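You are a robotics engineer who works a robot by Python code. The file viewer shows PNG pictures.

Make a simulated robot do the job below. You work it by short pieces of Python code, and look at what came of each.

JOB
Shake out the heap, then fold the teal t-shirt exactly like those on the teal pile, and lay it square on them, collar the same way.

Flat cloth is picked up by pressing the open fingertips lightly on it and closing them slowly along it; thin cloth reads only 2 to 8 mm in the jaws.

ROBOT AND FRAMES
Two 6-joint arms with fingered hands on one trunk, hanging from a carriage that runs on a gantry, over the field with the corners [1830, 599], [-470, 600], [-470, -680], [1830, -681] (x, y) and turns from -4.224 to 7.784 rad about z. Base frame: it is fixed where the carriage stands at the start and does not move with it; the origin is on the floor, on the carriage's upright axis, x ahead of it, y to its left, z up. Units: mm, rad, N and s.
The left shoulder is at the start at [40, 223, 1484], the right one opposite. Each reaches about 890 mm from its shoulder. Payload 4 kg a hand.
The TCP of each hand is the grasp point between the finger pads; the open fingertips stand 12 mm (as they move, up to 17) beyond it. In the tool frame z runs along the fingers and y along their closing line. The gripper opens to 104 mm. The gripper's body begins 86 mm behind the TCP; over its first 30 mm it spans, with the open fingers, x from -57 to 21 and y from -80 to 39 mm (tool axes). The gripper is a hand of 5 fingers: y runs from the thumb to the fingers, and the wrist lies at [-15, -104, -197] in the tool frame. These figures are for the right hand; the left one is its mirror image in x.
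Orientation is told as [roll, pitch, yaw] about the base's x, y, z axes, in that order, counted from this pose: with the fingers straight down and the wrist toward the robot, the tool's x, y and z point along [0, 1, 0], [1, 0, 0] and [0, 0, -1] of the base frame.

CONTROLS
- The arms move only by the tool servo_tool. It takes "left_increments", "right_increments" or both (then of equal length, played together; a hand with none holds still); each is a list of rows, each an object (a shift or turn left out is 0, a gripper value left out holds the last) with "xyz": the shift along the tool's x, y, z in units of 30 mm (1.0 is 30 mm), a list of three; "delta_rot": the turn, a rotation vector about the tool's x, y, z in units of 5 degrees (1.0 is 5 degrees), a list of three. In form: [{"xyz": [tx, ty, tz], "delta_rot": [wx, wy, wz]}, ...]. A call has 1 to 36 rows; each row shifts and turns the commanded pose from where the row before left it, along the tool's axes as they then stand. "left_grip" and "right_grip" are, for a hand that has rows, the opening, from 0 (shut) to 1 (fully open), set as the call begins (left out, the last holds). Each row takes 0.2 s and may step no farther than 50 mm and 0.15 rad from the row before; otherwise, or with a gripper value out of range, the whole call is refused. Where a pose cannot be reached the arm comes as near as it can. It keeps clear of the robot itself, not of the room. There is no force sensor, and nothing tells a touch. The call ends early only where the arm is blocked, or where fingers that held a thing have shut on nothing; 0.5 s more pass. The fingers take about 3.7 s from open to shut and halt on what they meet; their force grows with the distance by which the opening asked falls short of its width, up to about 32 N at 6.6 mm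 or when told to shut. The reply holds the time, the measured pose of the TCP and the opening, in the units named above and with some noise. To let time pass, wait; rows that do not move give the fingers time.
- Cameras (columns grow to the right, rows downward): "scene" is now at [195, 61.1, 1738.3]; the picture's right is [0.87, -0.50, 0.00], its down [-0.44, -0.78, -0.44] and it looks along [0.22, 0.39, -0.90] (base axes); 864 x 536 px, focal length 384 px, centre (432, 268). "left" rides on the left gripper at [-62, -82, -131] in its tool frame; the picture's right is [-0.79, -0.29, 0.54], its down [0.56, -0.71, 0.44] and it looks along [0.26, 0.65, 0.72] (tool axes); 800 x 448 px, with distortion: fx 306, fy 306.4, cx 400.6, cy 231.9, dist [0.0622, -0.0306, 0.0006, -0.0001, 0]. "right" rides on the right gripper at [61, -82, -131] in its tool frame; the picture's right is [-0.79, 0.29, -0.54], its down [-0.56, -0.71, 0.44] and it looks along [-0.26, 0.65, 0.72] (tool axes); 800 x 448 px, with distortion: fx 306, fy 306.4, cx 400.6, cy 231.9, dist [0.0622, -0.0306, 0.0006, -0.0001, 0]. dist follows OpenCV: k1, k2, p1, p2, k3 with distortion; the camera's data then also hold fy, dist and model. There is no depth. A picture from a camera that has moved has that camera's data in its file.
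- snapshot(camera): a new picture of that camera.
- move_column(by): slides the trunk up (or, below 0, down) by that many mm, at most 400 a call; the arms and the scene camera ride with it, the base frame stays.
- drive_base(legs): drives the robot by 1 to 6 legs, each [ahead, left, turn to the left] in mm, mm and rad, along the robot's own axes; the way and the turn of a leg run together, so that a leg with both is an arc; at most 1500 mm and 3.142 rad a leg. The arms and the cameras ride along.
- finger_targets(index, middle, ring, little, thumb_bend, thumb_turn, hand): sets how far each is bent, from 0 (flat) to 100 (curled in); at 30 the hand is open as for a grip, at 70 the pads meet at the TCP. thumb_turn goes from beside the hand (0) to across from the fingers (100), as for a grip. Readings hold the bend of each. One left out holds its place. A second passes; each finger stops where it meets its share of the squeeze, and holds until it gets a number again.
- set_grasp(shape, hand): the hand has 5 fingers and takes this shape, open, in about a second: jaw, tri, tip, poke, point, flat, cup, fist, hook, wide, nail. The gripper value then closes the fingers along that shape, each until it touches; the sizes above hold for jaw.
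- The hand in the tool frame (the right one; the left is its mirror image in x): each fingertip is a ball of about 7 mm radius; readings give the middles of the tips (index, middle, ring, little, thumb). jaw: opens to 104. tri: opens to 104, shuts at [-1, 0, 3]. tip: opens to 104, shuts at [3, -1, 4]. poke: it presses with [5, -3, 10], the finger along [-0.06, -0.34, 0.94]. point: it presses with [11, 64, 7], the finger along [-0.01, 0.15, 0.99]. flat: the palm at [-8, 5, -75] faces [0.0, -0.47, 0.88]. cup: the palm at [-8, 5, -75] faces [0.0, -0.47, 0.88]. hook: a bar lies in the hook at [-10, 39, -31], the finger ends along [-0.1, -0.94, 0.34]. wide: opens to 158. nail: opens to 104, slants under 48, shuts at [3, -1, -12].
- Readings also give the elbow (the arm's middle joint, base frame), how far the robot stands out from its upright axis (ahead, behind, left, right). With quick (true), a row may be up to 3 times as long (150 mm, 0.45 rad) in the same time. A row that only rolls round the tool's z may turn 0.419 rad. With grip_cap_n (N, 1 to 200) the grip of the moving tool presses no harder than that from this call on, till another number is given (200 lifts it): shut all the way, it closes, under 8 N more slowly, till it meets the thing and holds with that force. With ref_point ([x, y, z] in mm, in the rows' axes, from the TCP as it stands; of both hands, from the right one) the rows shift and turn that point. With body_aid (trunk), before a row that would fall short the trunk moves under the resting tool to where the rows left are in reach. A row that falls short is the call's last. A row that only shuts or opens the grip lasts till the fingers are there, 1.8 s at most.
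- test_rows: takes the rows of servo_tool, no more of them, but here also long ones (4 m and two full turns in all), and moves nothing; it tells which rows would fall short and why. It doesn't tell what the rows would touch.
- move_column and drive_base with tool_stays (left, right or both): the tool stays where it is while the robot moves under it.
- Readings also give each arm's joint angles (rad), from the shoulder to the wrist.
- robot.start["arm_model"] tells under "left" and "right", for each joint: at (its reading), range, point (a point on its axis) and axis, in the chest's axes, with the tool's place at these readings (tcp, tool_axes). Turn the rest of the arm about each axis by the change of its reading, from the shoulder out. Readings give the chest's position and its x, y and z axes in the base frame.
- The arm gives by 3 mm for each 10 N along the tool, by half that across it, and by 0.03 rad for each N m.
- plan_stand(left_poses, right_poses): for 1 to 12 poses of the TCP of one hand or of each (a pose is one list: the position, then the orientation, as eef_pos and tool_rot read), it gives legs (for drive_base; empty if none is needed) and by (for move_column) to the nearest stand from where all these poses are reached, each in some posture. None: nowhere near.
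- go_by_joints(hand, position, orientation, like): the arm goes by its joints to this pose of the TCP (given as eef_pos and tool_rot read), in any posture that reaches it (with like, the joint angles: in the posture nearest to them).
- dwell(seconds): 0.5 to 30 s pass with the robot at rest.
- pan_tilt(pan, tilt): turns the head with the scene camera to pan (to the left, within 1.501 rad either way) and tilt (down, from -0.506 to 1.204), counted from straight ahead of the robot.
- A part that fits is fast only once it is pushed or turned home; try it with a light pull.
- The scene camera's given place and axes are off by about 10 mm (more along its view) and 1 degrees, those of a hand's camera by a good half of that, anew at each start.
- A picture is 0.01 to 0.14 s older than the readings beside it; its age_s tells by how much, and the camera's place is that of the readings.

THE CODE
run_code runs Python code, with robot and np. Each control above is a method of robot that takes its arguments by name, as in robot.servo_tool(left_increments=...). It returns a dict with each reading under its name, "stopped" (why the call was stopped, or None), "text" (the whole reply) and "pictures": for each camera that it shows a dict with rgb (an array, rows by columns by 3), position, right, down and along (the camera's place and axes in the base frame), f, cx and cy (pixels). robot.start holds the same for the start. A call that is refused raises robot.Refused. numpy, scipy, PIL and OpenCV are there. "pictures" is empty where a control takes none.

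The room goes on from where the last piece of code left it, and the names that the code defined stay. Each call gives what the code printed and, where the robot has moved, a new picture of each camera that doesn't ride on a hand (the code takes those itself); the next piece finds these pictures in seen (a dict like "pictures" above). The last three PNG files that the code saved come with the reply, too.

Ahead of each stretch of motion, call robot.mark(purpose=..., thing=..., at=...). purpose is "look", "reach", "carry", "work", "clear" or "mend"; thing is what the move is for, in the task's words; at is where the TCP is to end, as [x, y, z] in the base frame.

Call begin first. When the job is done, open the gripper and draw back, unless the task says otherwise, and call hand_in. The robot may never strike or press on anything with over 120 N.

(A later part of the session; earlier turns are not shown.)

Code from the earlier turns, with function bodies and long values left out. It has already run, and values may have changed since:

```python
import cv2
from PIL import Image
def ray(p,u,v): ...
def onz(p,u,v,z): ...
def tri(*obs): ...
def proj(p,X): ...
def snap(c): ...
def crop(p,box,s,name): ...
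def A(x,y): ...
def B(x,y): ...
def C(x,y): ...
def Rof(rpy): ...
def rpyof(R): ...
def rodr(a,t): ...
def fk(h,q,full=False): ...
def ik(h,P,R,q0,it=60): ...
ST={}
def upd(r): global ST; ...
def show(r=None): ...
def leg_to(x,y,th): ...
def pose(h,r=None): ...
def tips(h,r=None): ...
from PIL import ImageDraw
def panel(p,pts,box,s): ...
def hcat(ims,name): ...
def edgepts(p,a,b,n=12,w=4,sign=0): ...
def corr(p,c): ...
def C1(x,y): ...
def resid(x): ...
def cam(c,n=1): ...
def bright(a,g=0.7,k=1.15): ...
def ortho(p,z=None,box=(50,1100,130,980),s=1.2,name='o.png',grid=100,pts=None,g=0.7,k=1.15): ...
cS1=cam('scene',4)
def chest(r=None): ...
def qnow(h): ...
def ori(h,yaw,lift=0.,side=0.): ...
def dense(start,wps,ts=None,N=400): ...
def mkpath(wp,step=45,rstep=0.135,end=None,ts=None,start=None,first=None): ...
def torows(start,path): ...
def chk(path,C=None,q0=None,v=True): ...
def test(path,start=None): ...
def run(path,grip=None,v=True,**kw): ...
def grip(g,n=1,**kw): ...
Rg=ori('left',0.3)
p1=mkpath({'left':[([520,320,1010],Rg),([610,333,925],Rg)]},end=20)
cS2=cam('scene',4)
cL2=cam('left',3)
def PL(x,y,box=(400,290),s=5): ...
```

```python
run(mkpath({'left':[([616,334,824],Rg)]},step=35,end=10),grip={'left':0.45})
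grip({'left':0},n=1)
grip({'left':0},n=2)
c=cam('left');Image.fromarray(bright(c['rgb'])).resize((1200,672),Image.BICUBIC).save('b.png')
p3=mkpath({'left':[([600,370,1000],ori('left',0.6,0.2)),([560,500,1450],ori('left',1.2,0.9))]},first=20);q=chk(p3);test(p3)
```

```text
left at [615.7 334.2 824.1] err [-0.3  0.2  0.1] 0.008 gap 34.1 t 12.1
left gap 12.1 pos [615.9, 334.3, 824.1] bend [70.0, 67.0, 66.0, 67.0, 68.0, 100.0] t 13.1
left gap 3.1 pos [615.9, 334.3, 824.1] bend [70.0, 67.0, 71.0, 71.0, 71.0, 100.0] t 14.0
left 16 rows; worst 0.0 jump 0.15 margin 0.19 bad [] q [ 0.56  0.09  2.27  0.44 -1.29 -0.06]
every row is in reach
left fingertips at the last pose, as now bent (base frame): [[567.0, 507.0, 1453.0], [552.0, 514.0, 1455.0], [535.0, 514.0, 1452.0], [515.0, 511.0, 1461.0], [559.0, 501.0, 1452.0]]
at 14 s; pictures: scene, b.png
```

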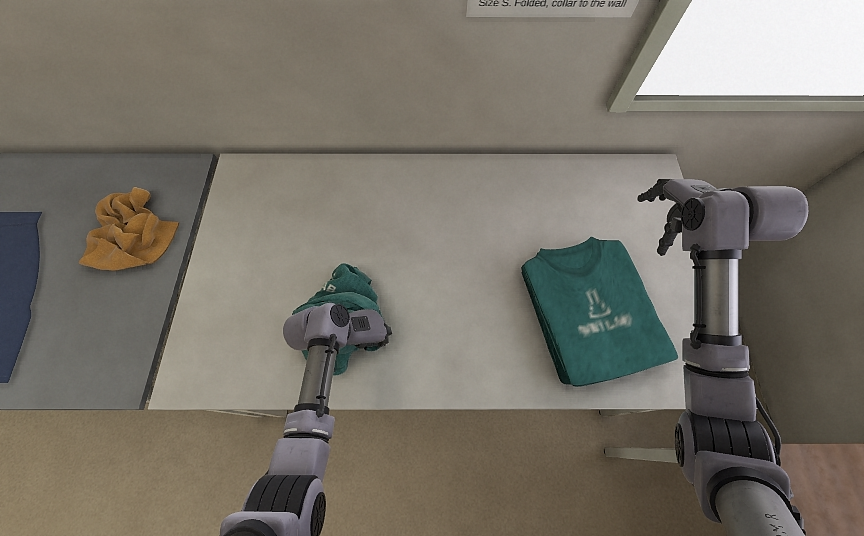

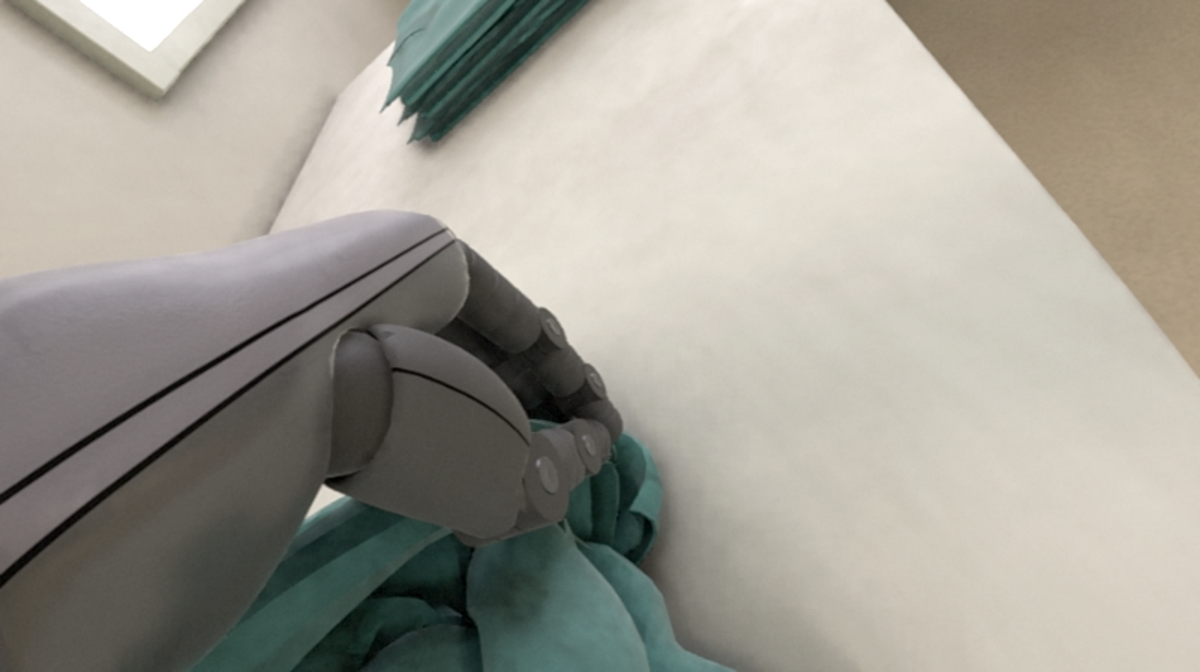

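```python
robot.mark(purpose='work',thing='shake out the heap (teal t-shirt)',at=[540,560,1560])
p3=mkpath({'left':[([600,370,1000],ori('left',0.6,0.2)),([540,560,1560],ori('left',1.3,1.0))]},first=20);q=chk(p3);test(p3)
run(p3)
def big(c,name,s=1.5):
    p=cam(c);Image.fromarray(bright(p['rgb'])).resize((int(p['rgb'].shape[1]*s),int(p['rgb'].shape[0]*s)),Image.BICUBIC).save(name);return p
big('left','a.png');big('right','b.png')
```

```text
left 18 rows; worst 0.0 jump 0.16 margin 0.23 bad [] q [ 0.88  0.05  2.03  0.33 -1.26 -0.04]
every row is in reach
left fingertips at the last pose, as now bent (base frame): [[546.0, 567.0, 1564.0], [531.0, 572.0, 1566.0], [514.0, 571.0, 1562.0], [494.0, 566.0, 1570.0], [539.0, 560.0, 1562.0]]
left at [ 537.9  561.3 1560.1] err [-2.1  1.3  0.1] 0.005 gap 1.6 t 18.1
at 19 s; pictures: scene, a.png, b.png
```

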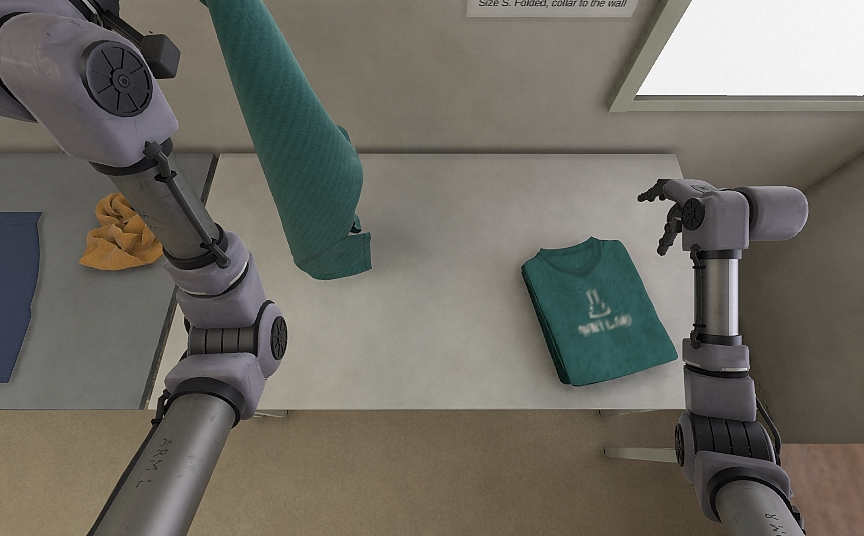

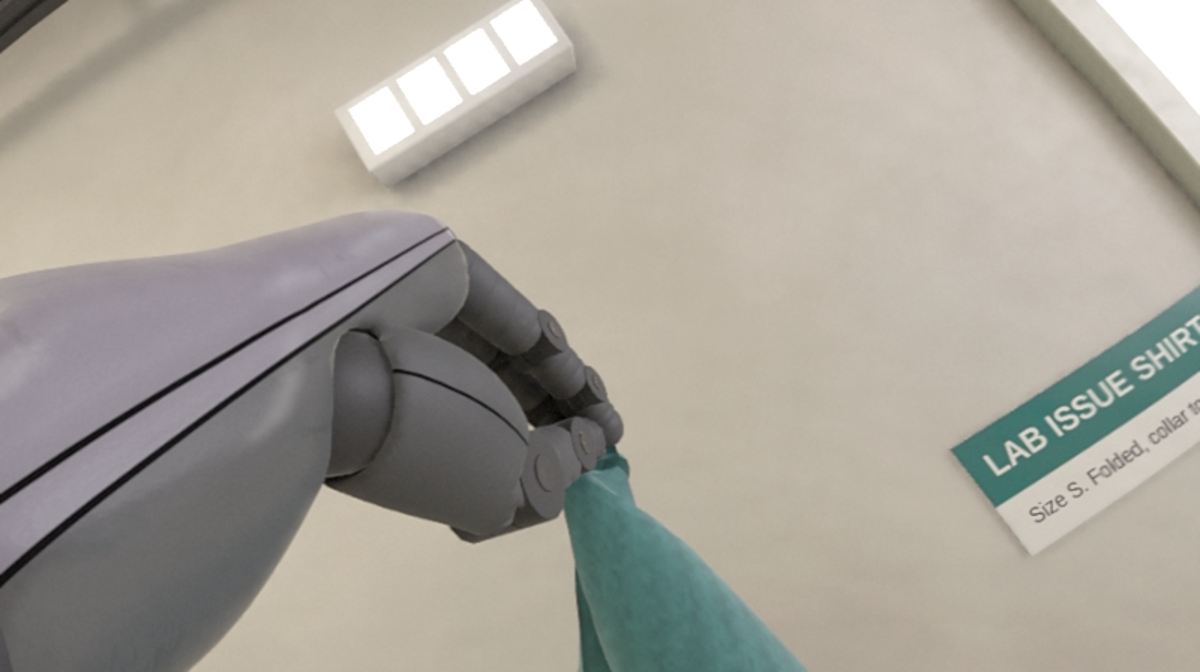

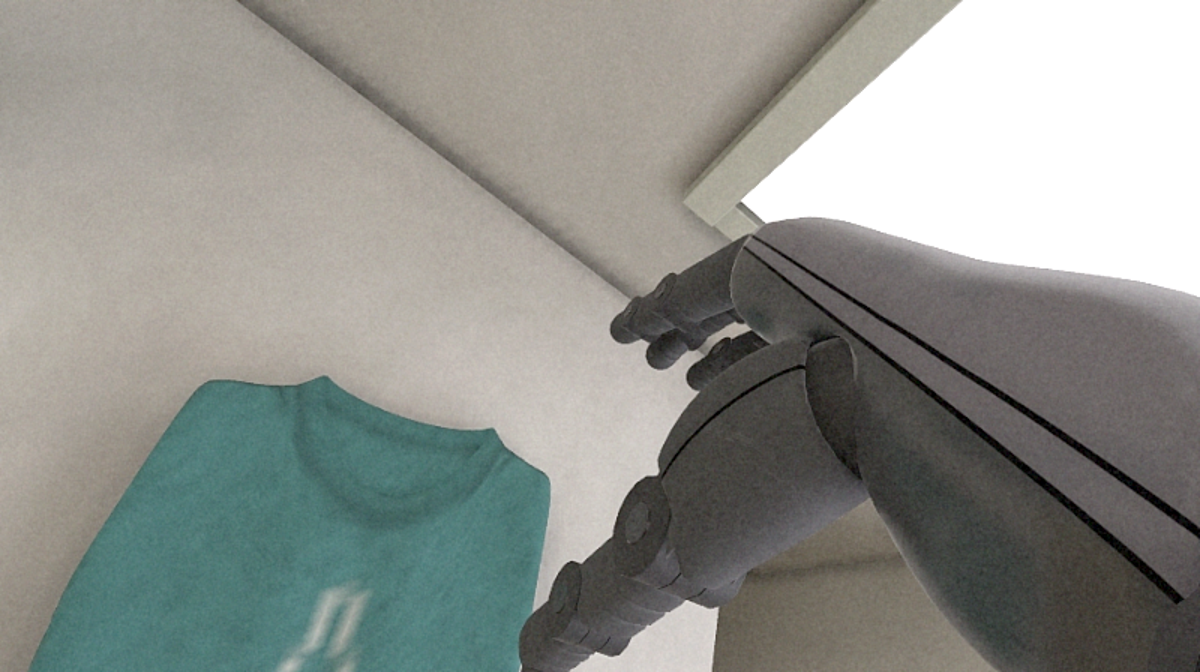

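```python
cS3=cam('scene',4)
crop({'rgb':bright(cS3['rgb'],0.6,1.3)},(170,0,420,300),4,'a.png')
for z in (800,850,900): print(z,onz(cS3,371,267,z),onz(cS3,371,233,z),onz(cS3,320,279,z))
print(proj(cS3,[[538,561,z] for z in range(1500,790,-100)]))
cR3=cam('right',2)
```

```text
800 [590.686 549.201 800.   ] [583.982 655.634 800.   ] [455.365 513.732 800.   ]
850 [599.188 526.572 850.   ] [592.834 627.446 850.   ] [470.934 492.956 850.   ]
900 [607.69  503.944 900.   ] [601.686 599.259 900.   ] [486.504 472.179 900.   ]
[[231.782  -8.748]
 [267.509  71.971]
 [292.349 128.094]
 [310.62  169.376]
 [324.624 201.016]
 [335.699 226.039]
 [344.677 246.325]
 [352.103 263.101]]
at 22 s; pictures: a.png
```

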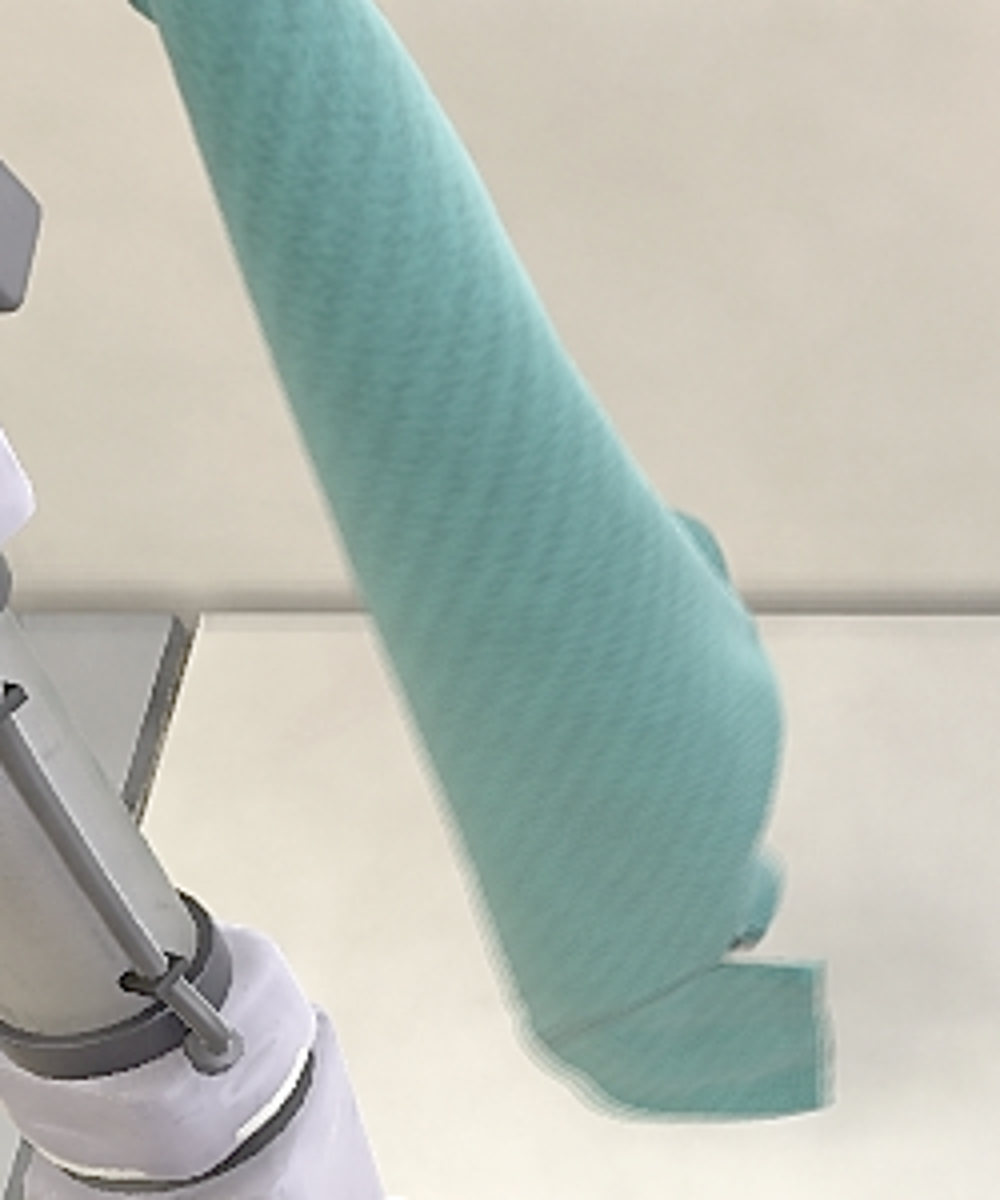

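```python
for P,yw,lf in [([700,430,1580],0.2,1.1),([700,480,1580],0.3,1.1),([720,480,1580],0.0,1.1),([680,520,1580],0.4,1.1)]:
    p=mkpath({'left':[(P,ori('left',yw,lf))]});chk(p);test(p)
def camview(h,P,R):
    m=1 if h=='right' else -1
    return P+R@np.array([61*m,-82,-131]),R@np.array([-0.26*m,0.65,0.72])
for P,yw,lf in [([950,520,1250],np.pi-0.2,0.7),([980,520,1300],np.pi-0.3,0.6),([980,560,1250],np.pi-0.4,0.7)]:
    R=ori('right',yw,lf);p=mkpath({'right':[(P,R)]});chk(p);print(camview('right',np.array(P),R))
```

```text
left 9 rows; worst 0.0 jump 0.16 margin 0.41 bad [] q [ 0.91  0.21  1.98  1.61 -1.27 -0.25]
every row is in reach
left fingertips at the last pose, as now bent (base frame): [[707.0, 425.0, 1584.0], [707.0, 441.0, 1586.0], [696.0, 455.0, 1581.0], [682.0, 471.0, 1587.0], [699.0, 430.0, 1584.0]]
left 8 rows; worst 0.0 jump 0.16 margin 0.46 bad [] q [ 0.96  0.15  1.86  1.48 -1.27 -0.31]
every row is in reach
left fingertips at the last pose, as now bent (base frame): [[707.0, 476.0, 1584.0], [706.0, 492.0, 1587.0], [693.0, 505.0, 1581.0], [678.0, 519.0, 1587.0], [699.0, 480.0, 1584.0]]
left 10 rows; worst 0.0 jump 0.17 margin 0.48 bad [] q [ 1.09  0.12  1.54  1.78 -1.42 -0.52]
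every row is in reach
left fingertips at the last pose, as now bent (base frame): [[726.0, 474.0, 1584.0], [729.0, 490.0, 1586.0], [721.0, 506.0, 1581.0], [711.0, 524.0, 1587.0], [719.0, 480.0, 1584.0]]
left 7 rows; worst 0.0 jump 0.16 margin 0.49 bad [] q [ 0.99  0.16  1.77  1.42 -1.23 -0.36]
every row is in reach
left fingertips at the last pose, as now bent (base frame): [[688.0, 517.0, 1584.0], [685.0, 533.0, 1587.0], [671.0, 544.0, 1581.0], [654.0, 557.0, 1587.0], [679.0, 520.0, 1584.0]]
right 12 rows; worst 0.0 jump 0.12 margin 0.42 bad [] q [ 0.72  0.35  1.35  1.62 -1.58 -1.05]
(array([1082.058,  430.99 , 1297.368]), array([-0.89 ,  0.446, -0.132]))
right 11 rows; worst 0.0 jump 0.12 margin 0.43 bad [] q [ 0.75  0.42  1.5   1.55 -1.58 -0.85]
(array([1097.293,  419.865, 1361.818]), array([-0.824,  0.527, -0.227]))
right 10 rows; worst 0.0 jump 0.13 margin 0.58 bad [] q [ 0.73  0.38  1.31  1.55 -1.43 -1.03]
(array([1091.742,  446.528, 1297.368]), array([-0.784,  0.614, -0.132]))
at 24 s; pictures: scene
```

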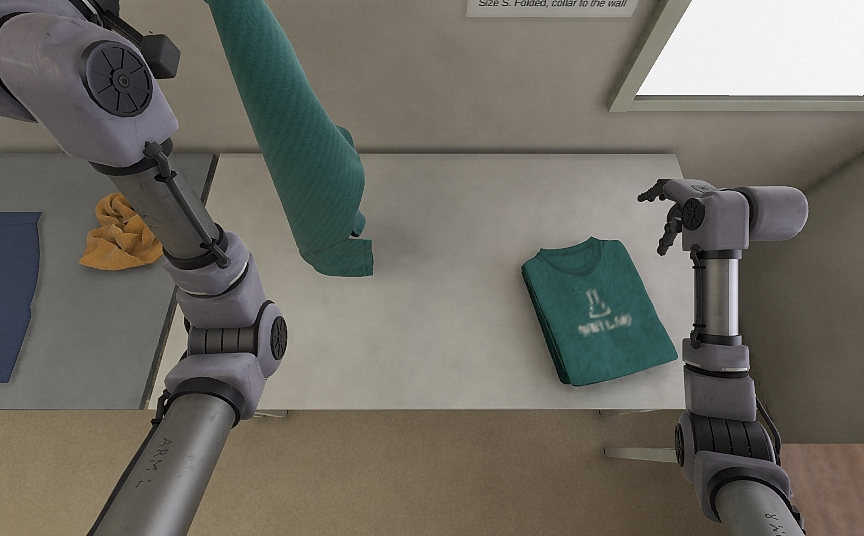

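```python
P,R=pose('left');up=P+[0,0,85]
sh=[(up,R),(up,R),(P,R),(P,R),(up,R),(up,R),(P+[0,0,20],R),(P+[0,0,20],R)]
run({'left':sh},quick=True)
robot.mark(purpose='reach',thing='hem corner of the teal t-shirt',at=[980,540,1270])
p=mkpath({'left':[([700,500,1580],ori('left',0.1,1.1))],'right':[([980,540,1270],ori('right',np.pi-0.1,0.65))]},step=35,rstep=0.11,end=15);chk(p)
run(p)
cR=big('right','b.png')
```

```text
left at [ 538.7  560.3 1579.2] err [ 0.8 -1.  -0.9] 0.008 gap 1.2 t 28.2
left 15 rows; worst 0.0 jump 0.11 margin 0.49 bad [] q [ 1.08  0.16  1.55  1.74 -1.37 -0.52]
right 15 rows; worst 0.0 jump 0.11 margin 0.24 bad [] q [ 0.94  0.35  1.05  1.58 -1.76 -1.17]
left at [ 699.7  499.5 1580.8] err [-0.3 -0.5  0.8] 0.005 gap 1.2 t 31.8
right at [ 979.9  540.8 1270.8] err [-0.1  0.8  0.8] 0.003 gap 103.8 t 31.8
at 32 s; pictures: scene, b.png
```

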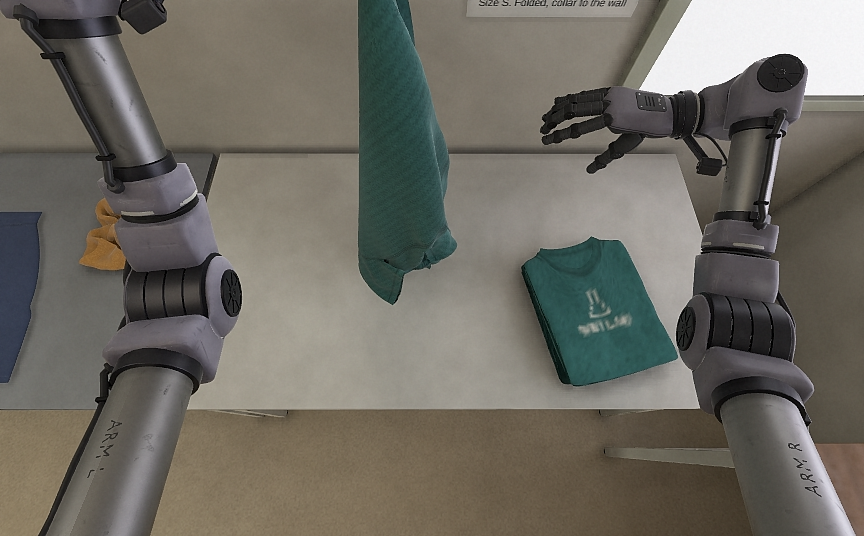

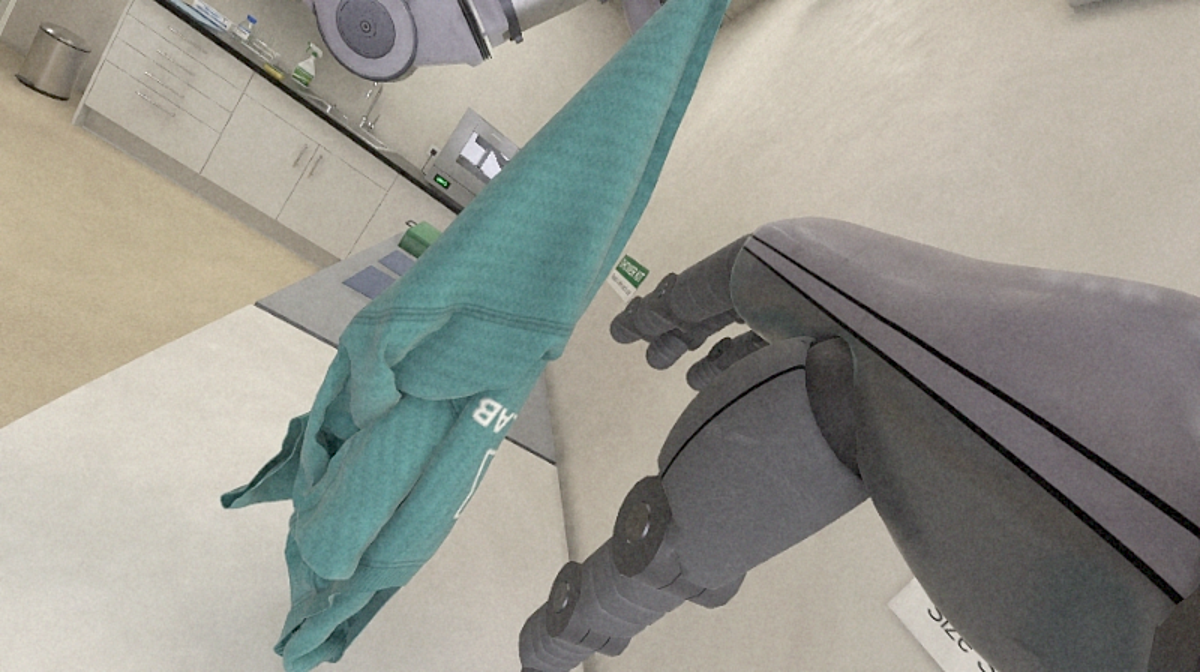

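```python
def virt(p,target,f=900,W=700,H=1100,name=None,g=0.65,k=1.25,up=(0,0,1),pts=None):
    a=np.array(target,float)-p['position'];a/=np.linalg.norm(a);r=np.cross(a,up);r/=np.linalg.norm(r);d=np.cross(a,r)
    U,V=np.meshgrid((np.arange(W)-W/2)/f,(np.arange(H)-H/2)/f)
    D=U[...,None]*r+V[...,None]*d+a;D=D.reshape(-1,3)
    uv=proj(p,p['position']+D*100).astype(np.float32);Dn=D/np.linalg.norm(D,axis=1)[:,None];uv[Dn@p['along']<0.5]=-100
    im=cv2.remap(p['rgb'],uv[:,0].reshape(H,W),uv[:,1].reshape(H,W),cv2.INTER_CUBIC)
    q={'position':p['position'],'right':r,'down':d,'along':a,'f':f,'cx':W/2,'cy':H/2,'rgb':bright(im,g,k)}
    I=Image.fromarray(q['rgb'])
    if pts is not None:
        dr=ImageDraw.Draw(I)
        for i,(x,y) in enumerate(proj(q,pts)): dr.ellipse([x-2,y-2,x+2,y+2],fill='red');dr.text((x+4,y),str(i),fill='yellow')
    q['im']=I
    if name: I.save(name)
    return q
import time
time.sleep(2)
cR4=cam('right');cS4=cam('scene')
v1=virt(cR4,[700,500,1200],f=650,W=600,H=1200,pts=[[700,500,z] for z in range(1500,790,-100)])
v2=virt(cS4,[700,500,1250],f=1100,W=600,H=1200,pts=[[700,500,z] for z in range(1500,790,-100)])
hcat([v1['im'],v2['im']],'a.png')
v3=virt(cR4,[700,500,1050],f=1500,W=900,H=1200,name='b.png')
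```

```text
at 34 s; pictures: a.png, b.png
```

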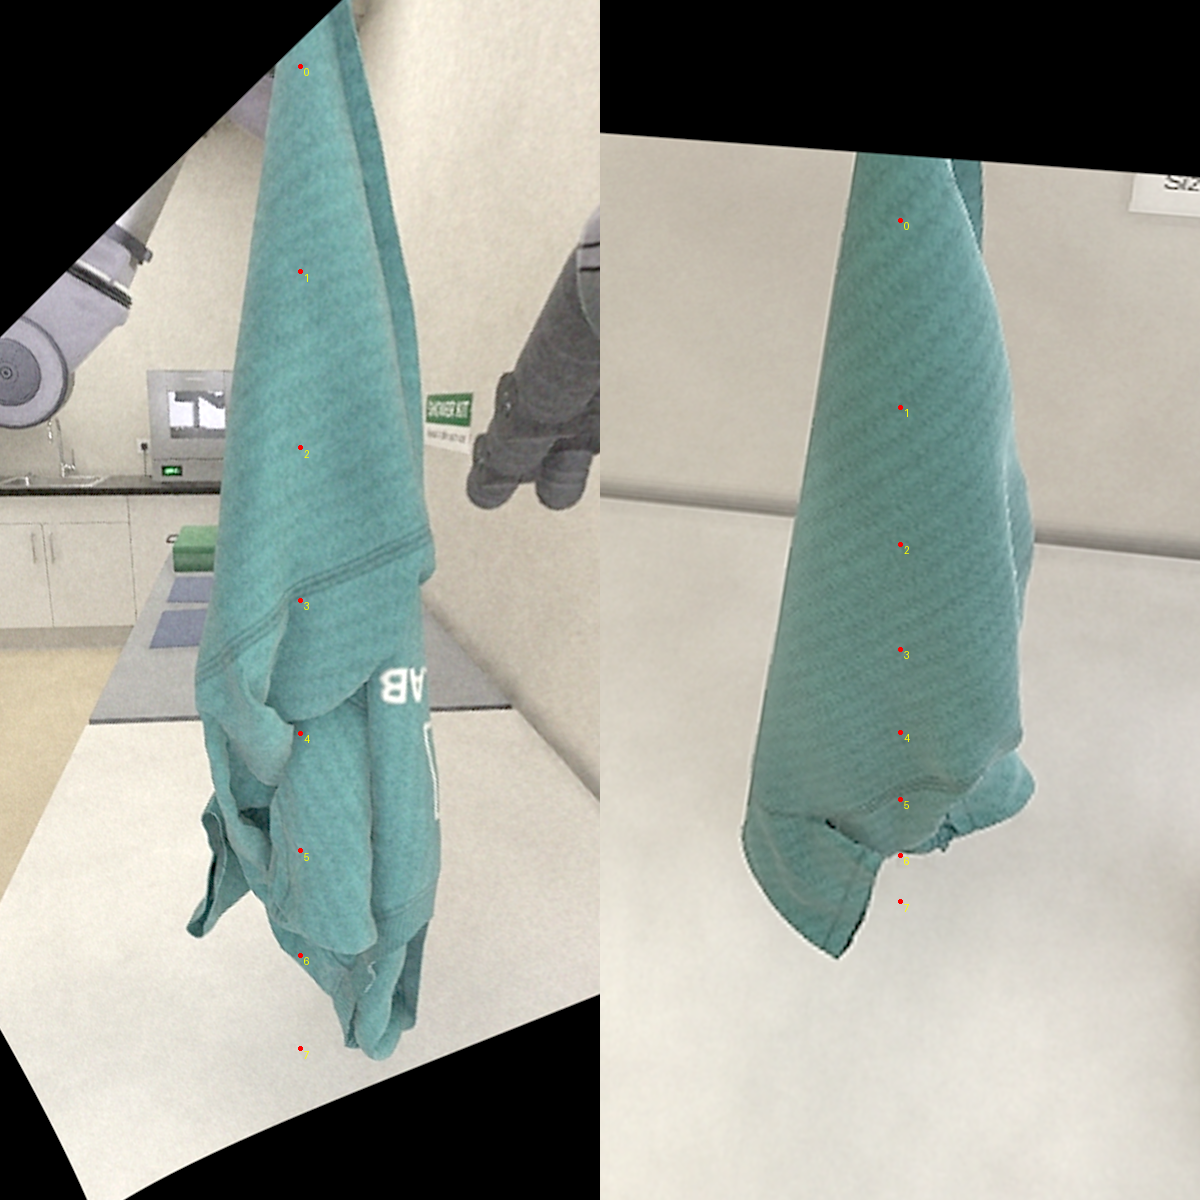

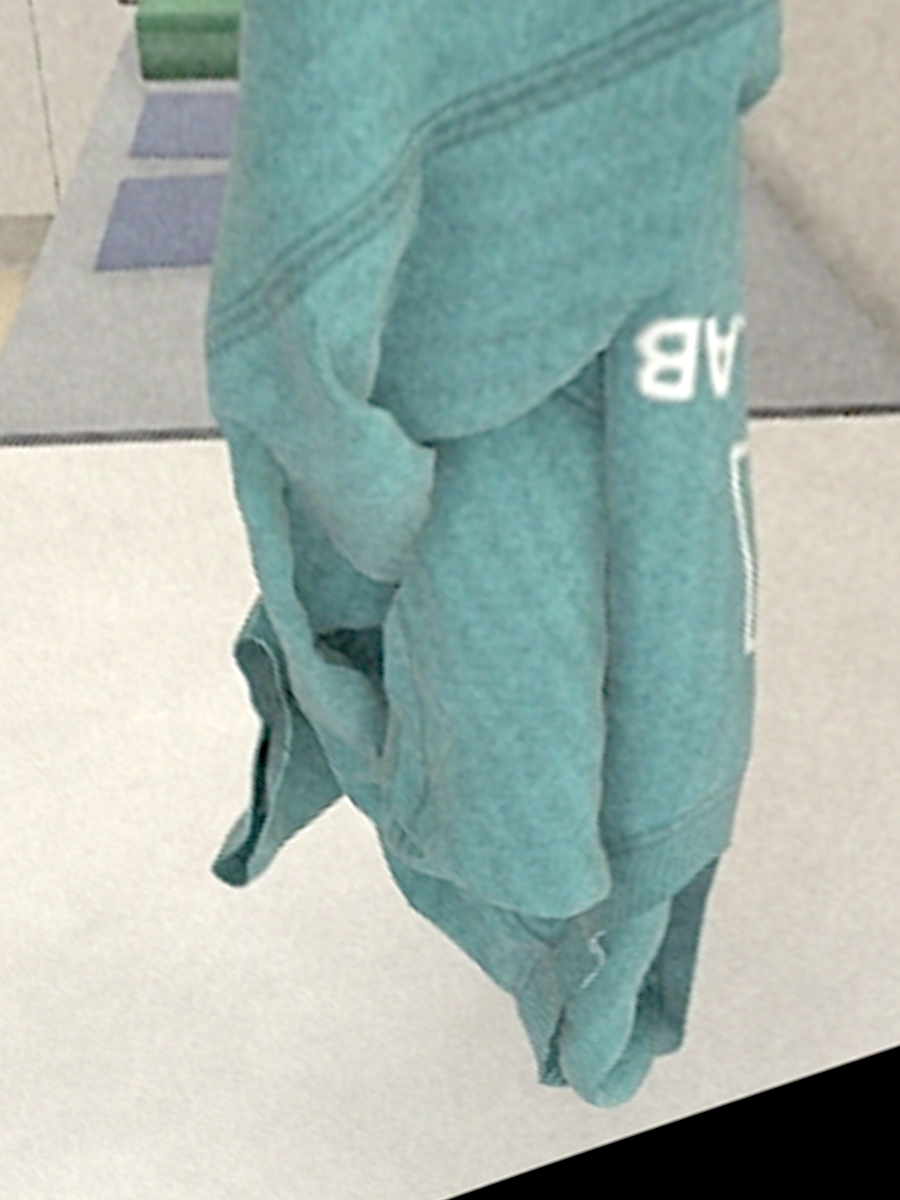

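```python
cR4=cam('right');cS4=cam('scene')
v1=virt(cR4,[730,570,1260],f=1900,W=650,H=1100)
v2=virt(cS4,[730,570,1260],f=3000,W=650,H=1100)
hcat([v1['im'],v2['im']],'a.png')
cL4=big('left','b.png')
```

```text
at 35 s; pictures: a.png, b.png
```

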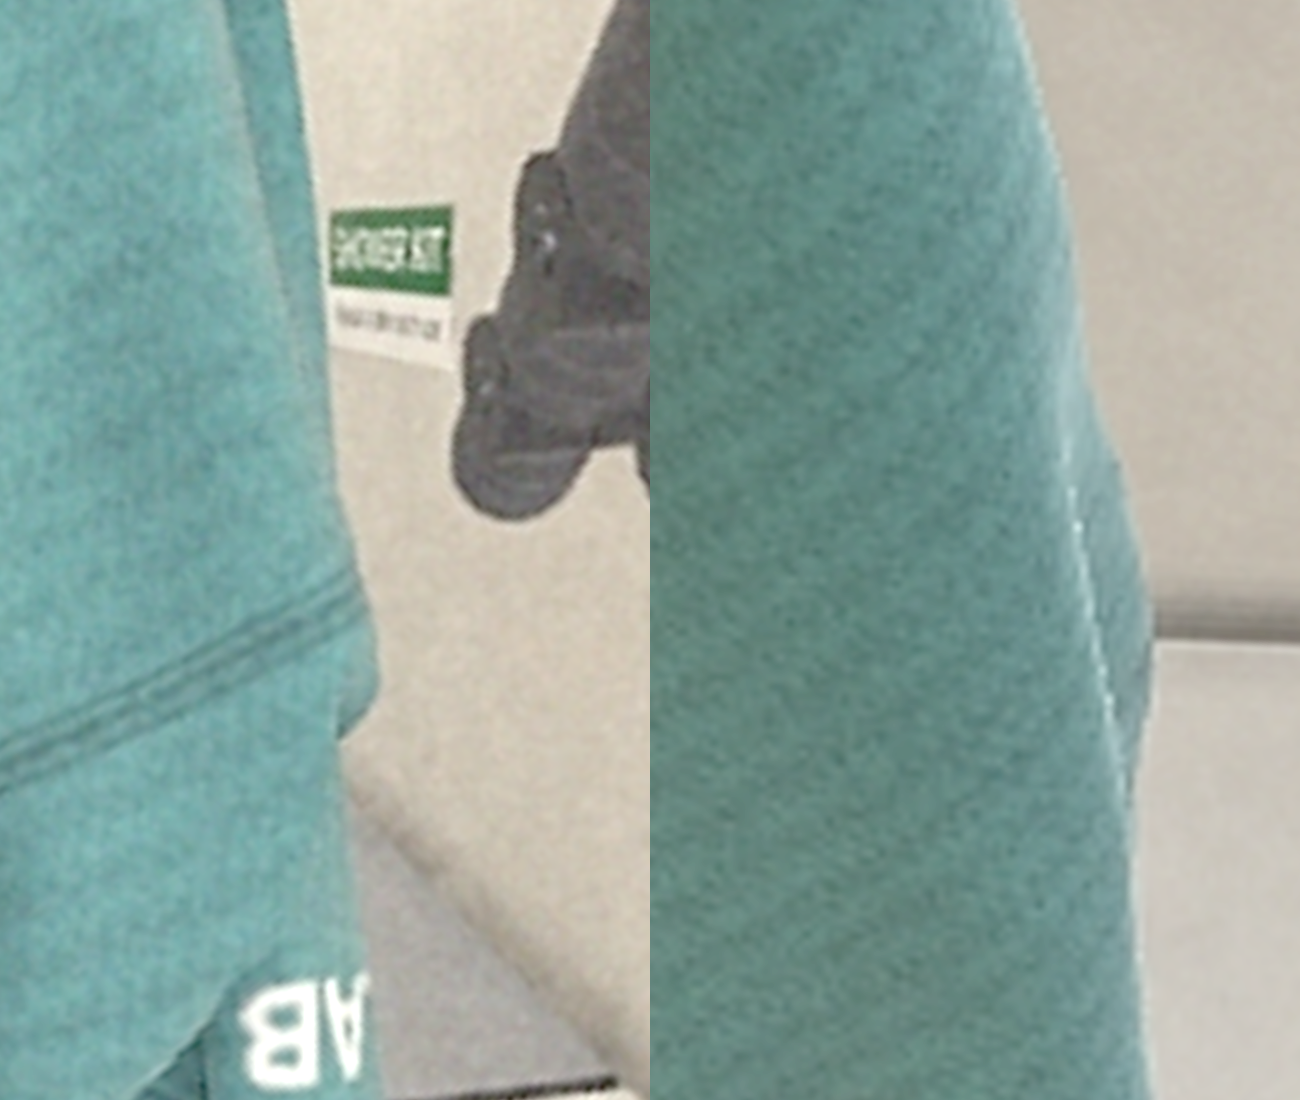

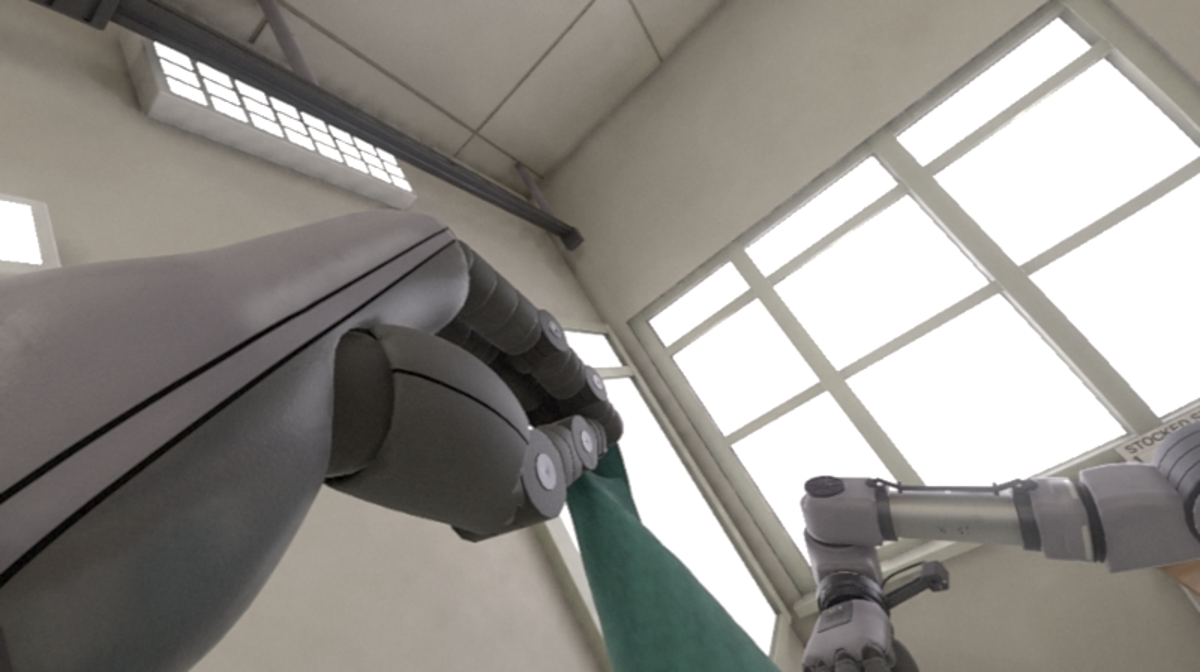

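```python
for P,yw,lf in [([720,380,1580],-0.6,1.1),([700,380,1590],-0.8,1.1),([680,350,1590],-0.9,1.1),([680,380,1590],-0.9,0.8)]:
    p=mkpath({'left':[(P,ori('left',yw,lf))]});chk(p);test(p)
for P,yw,lf in [([900,540,1290],np.pi+0.4,0.65),([900,520,1290],np.pi+0.5,0.65),([880,500,1290],np.pi+0.6,0.65)]:
    R=ori('right',yw,lf);p=mkpath({'right':[(P,R)]});chk(p);print(camview('right',np.array(P),R))
```

```text
left 6 rows; worst 0.0 jump 0.1 margin 0.24 bad [] q [ 1.15  0.07  1.38  2.24 -1.76 -0.5 ]
every row is in reach
left fingertips at the last pose, as now bent (base frame): [[721.0, 372.0, 1585.0], [732.0, 384.0, 1587.0], [735.0, 401.0, 1582.0], [736.0, 422.0, 1588.0], [719.0, 381.0, 1586.0]]
left 7 rows; worst 0.0 jump 0.12 margin 0.06 bad [] q [ 1.27  0.05  1.12  2.37 -1.95 -0.51]
every row is in reach
left fingertips at the last pose, as now bent (base frame): [[700.0, 371.0, 1594.0], [713.0, 381.0, 1597.0], [719.0, 398.0, 1592.0], [724.0, 418.0, 1598.0], [699.0, 381.0, 1596.0]]
left 8 rows; worst 0.0 jump 0.13 margin 0.05 bad [] q [ 1.22  0.07  1.22  2.5  -1.96 -0.42]
every row is in reach
left fingertips at the last pose, as now bent (base frame): [[679.0, 341.0, 1595.0], [693.0, 350.0, 1597.0], [700.0, 366.0, 1592.0], [708.0, 385.0, 1598.0], [679.0, 351.0, 1596.0]]
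left 8 rows; worst 78.0 jump 0.12 margin 0.0 bad [5, 6, 7] q [ 1.48  0.04  0.9   2.28 -2.01 -0.56]
left hand would fall short: row 6, 7, 8 (row 6: joint 5 at its end (1 is at the shoulder); short by 4.0 mm and 0.052 rad; no clear posture reaches the last pose from here; it does with the tool turned by [-0.07, -0.209, 0.14] rad about the base axes; with body_aid the robot looks for a place from which the rows are in reach)
left fingertips at the last pose, as now bent (base frame): [[679.0, 371.0, 1592.0], [694.0, 378.0, 1594.0], [700.0, 396.0, 1592.0], [710.0, 413.0, 1601.0], [680.0, 379.0, 1596.0]]
right 4 rows; worst 24.4 jump 0.3 margin 0.0 bad [2, 3] q [ 1.24  0.13  0.58  1.41 -2.01 -1.46]
(array([1056.902,  540.109, 1344.662]), array([-0.979, -0.132, -0.18 ]))
right 5 rows; worst 46.1 jump 0.35 margin 0.0 bad [2, 3, 4] q [ 1.39  0.11  0.28  1.33 -2.01 -1.65]
(array([1056.107,  535.772, 1344.662]), array([-0.961, -0.229, -0.18 ]))
right 6 rows; worst 62.7 jump 0.29 margin 0.0 bad [2, 3, 4, 5] q [ 1.41  0.06  0.24  1.31 -2.01 -1.69]
(array([1033.752,  531.278, 1344.662]), array([-0.934, -0.324, -0.18 ]))
at 35 s; pictures: scene
```

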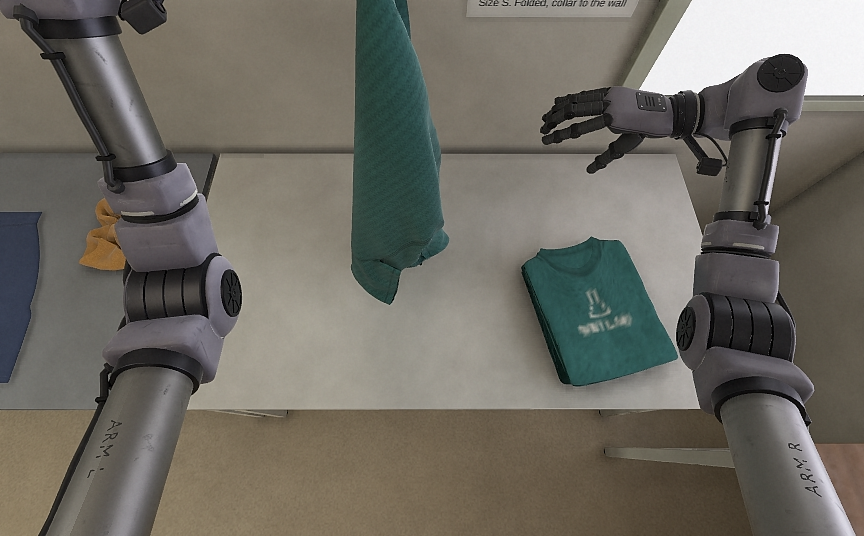

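```python
robot.mark(purpose='work',thing='turn the hanging teal t-shirt hem side to the right hand',at=[700,370,1590])
p=mkpath({'left':[([700,370,1590],ori('left',-0.85,1.15))]},step=25,rstep=0.1,end=8);chk(p)
run(p);time.sleep(2)
cR5=cam('right');cS5=cam('scene')
ax=[[700,370,z] for z in range(1500,790,-100)]
v1=virt(cR5,[700,370,1220],f=800,W=600,H=1200,pts=ax)
v2=virt(cS5,[700,370,1350],f=900,W=600,H=1200,pts=ax)
hcat([v1['im'],v2['im']],'a.png')
```

```text
left 10 rows; worst 0.0 jump 0.1 margin 0.08 bad [] q [ 1.24  0.04  1.15  2.43 -1.93 -0.49]
left at [ 699.6  370.2 1590.3] err [-0.4  0.2  0.3] 0.004 gap 1.2 t 37.0
at 39 s; pictures: scene, a.png
```

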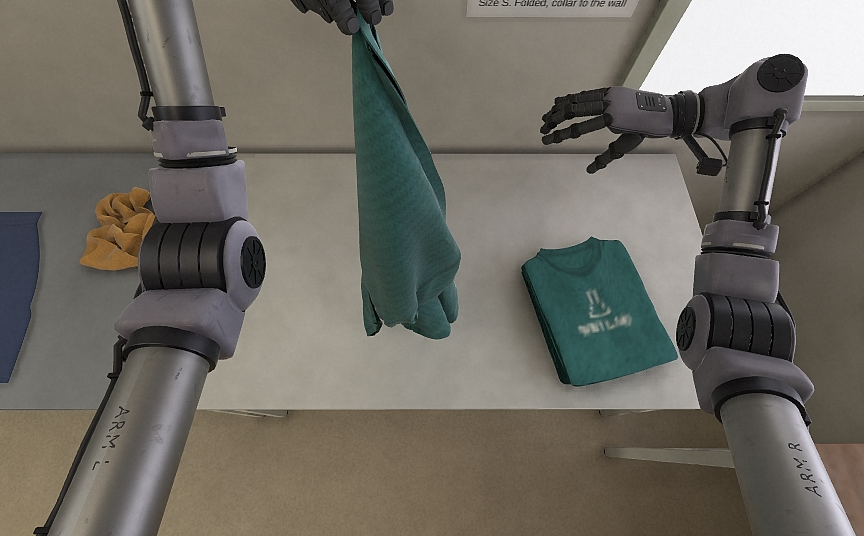

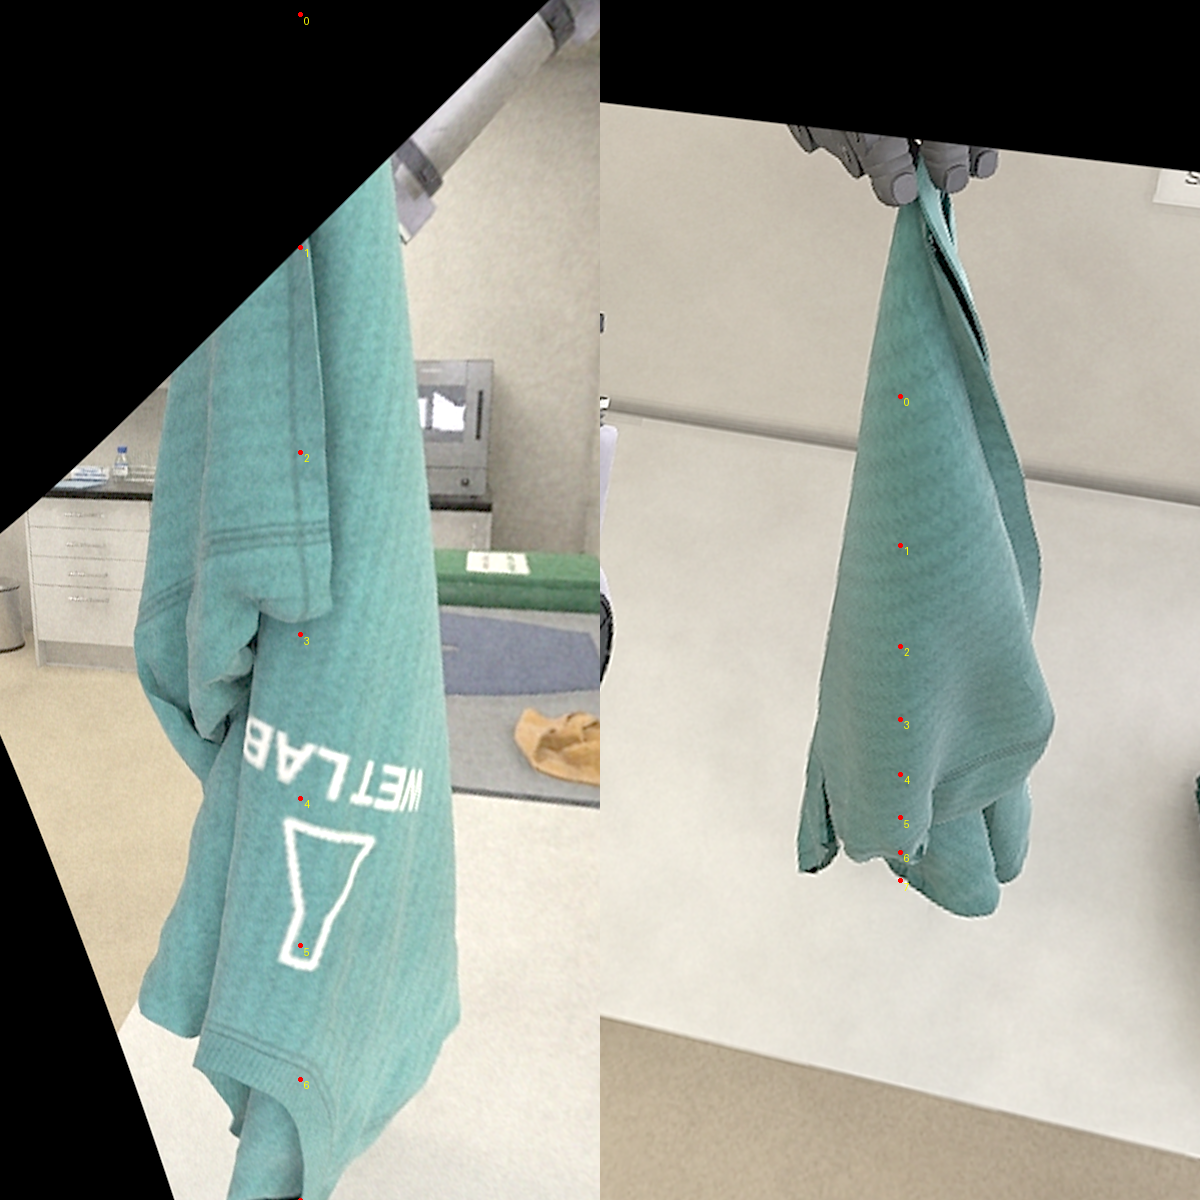

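```python
time.sleep(2)
cR5=cam('right');cS5=cam('scene')
v1=virt(cR5,[760,400,1250],f=1500,W=600,H=1000)
o,d=ray(v1,300,500)
v2=virt(cS5,[760,400,1300],f=1900,W=700,H=1000)
hcat([v1['im'],v2['im']],'a.png')
print(cR5['position'],cS5['position'])
```

```text
[1116.298  461.644 1327.602] [ 753.463  116.048 1757.312]
at 41 s; pictures: a.png
```

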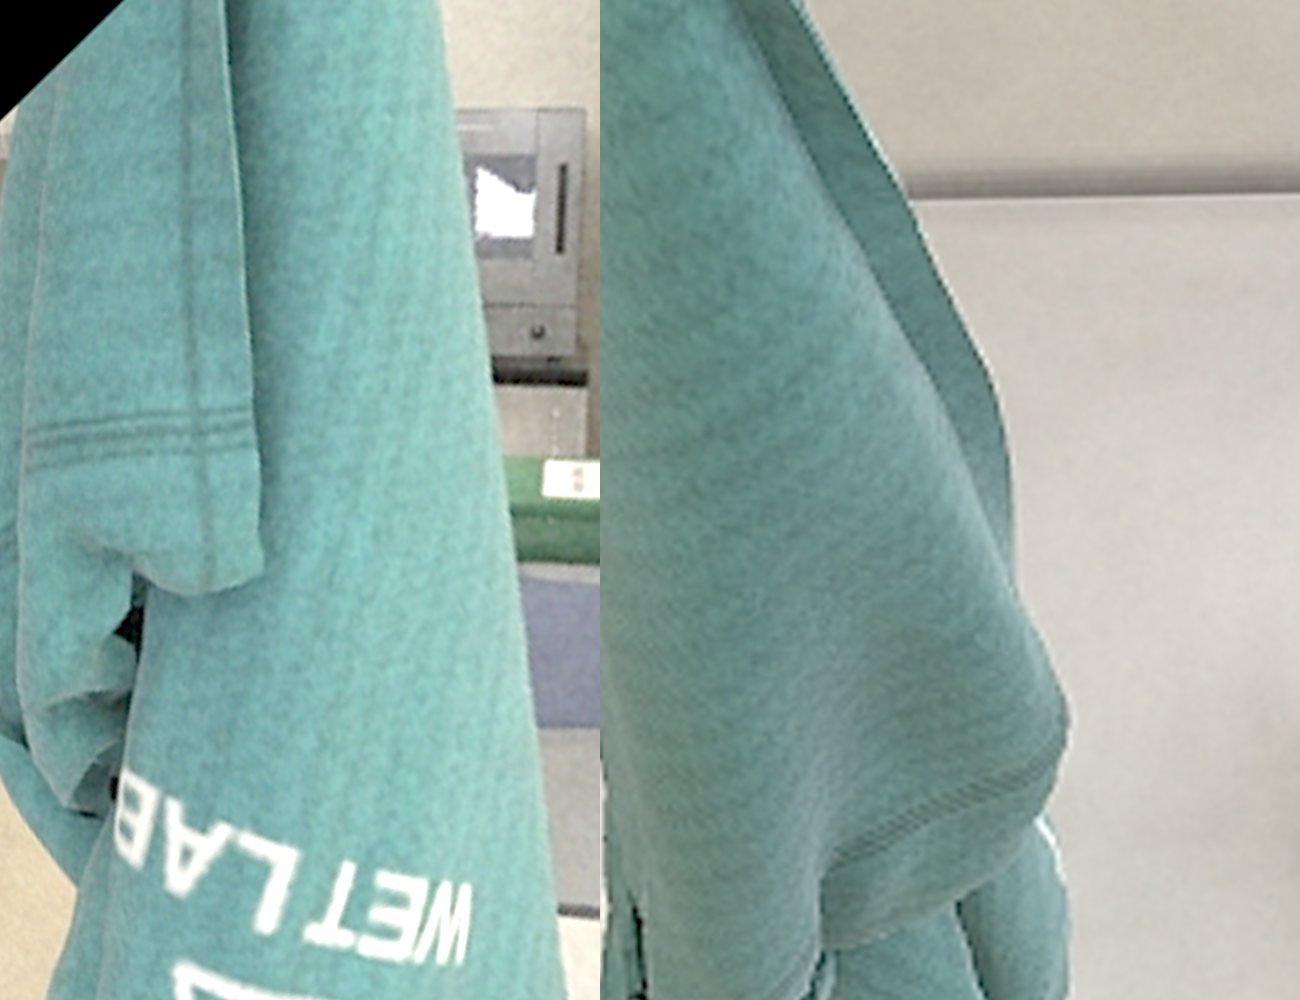

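```python
def onx(p,u,v,x):
    o,d=ray(p,u,v); return o+d*(x-o[0])/d[0]
for uv in [(253,428),(262,570),(235,150),(25,450)]:
    print(uv)
    for x in (740,760,780,800): X=onx(v1,*uv,x);print('  ',X.round(),proj(v2,X).round()+[600,0])
# text: 133 mm wide on the pile; flask 77 mm high
for x in (700,730,760,790): print(x,onx(v1,115,810,x).round(),onx(v1,470,925,x).round())
```

```text
(253, 428)
   [ 740.  384. 1264.] [[883. 611.]]
   [ 760.  388. 1268.] [[951. 592.]]
   [ 780.  392. 1271.] [[1019.  573.]]
   [ 800.  397. 1274.] [[1086.  553.]]
(262, 570)
   [ 740.  386. 1226.] [[887. 663.]]
   [ 760.  390. 1232.] [[951. 642.]]
   [ 780.  394. 1237.] [[1015.  621.]]
   [ 800.  398. 1242.] [[1080.  600.]]
(235, 150)
   [ 740.  380. 1334.] [[876. 497.]]
   [ 760.  384. 1334.] [[951. 482.]]
   [ 780.  389. 1334.] [[1026.  468.]]
   [ 800.  393. 1333.] [[1101.  453.]]
(25, 450)
   [ 740.  322. 1257.] [[885. 819.]]
   [ 760.  329. 1260.] [[956. 787.]]
   [ 780.  337. 1264.] [[1026.  756.]]
   [ 800.  344. 1268.] [[1096.  725.]]
700 [ 700.  332. 1137.] [ 700.  441. 1108.]
730 [ 730.  341. 1151.] [ 730.  443. 1124.]
760 [ 760.  350. 1164.] [ 760.  444. 1140.]
790 [ 790.  360. 1178.] [ 790.  446. 1156.]
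at 41 s; pictures: none, as the robot has not moved
```

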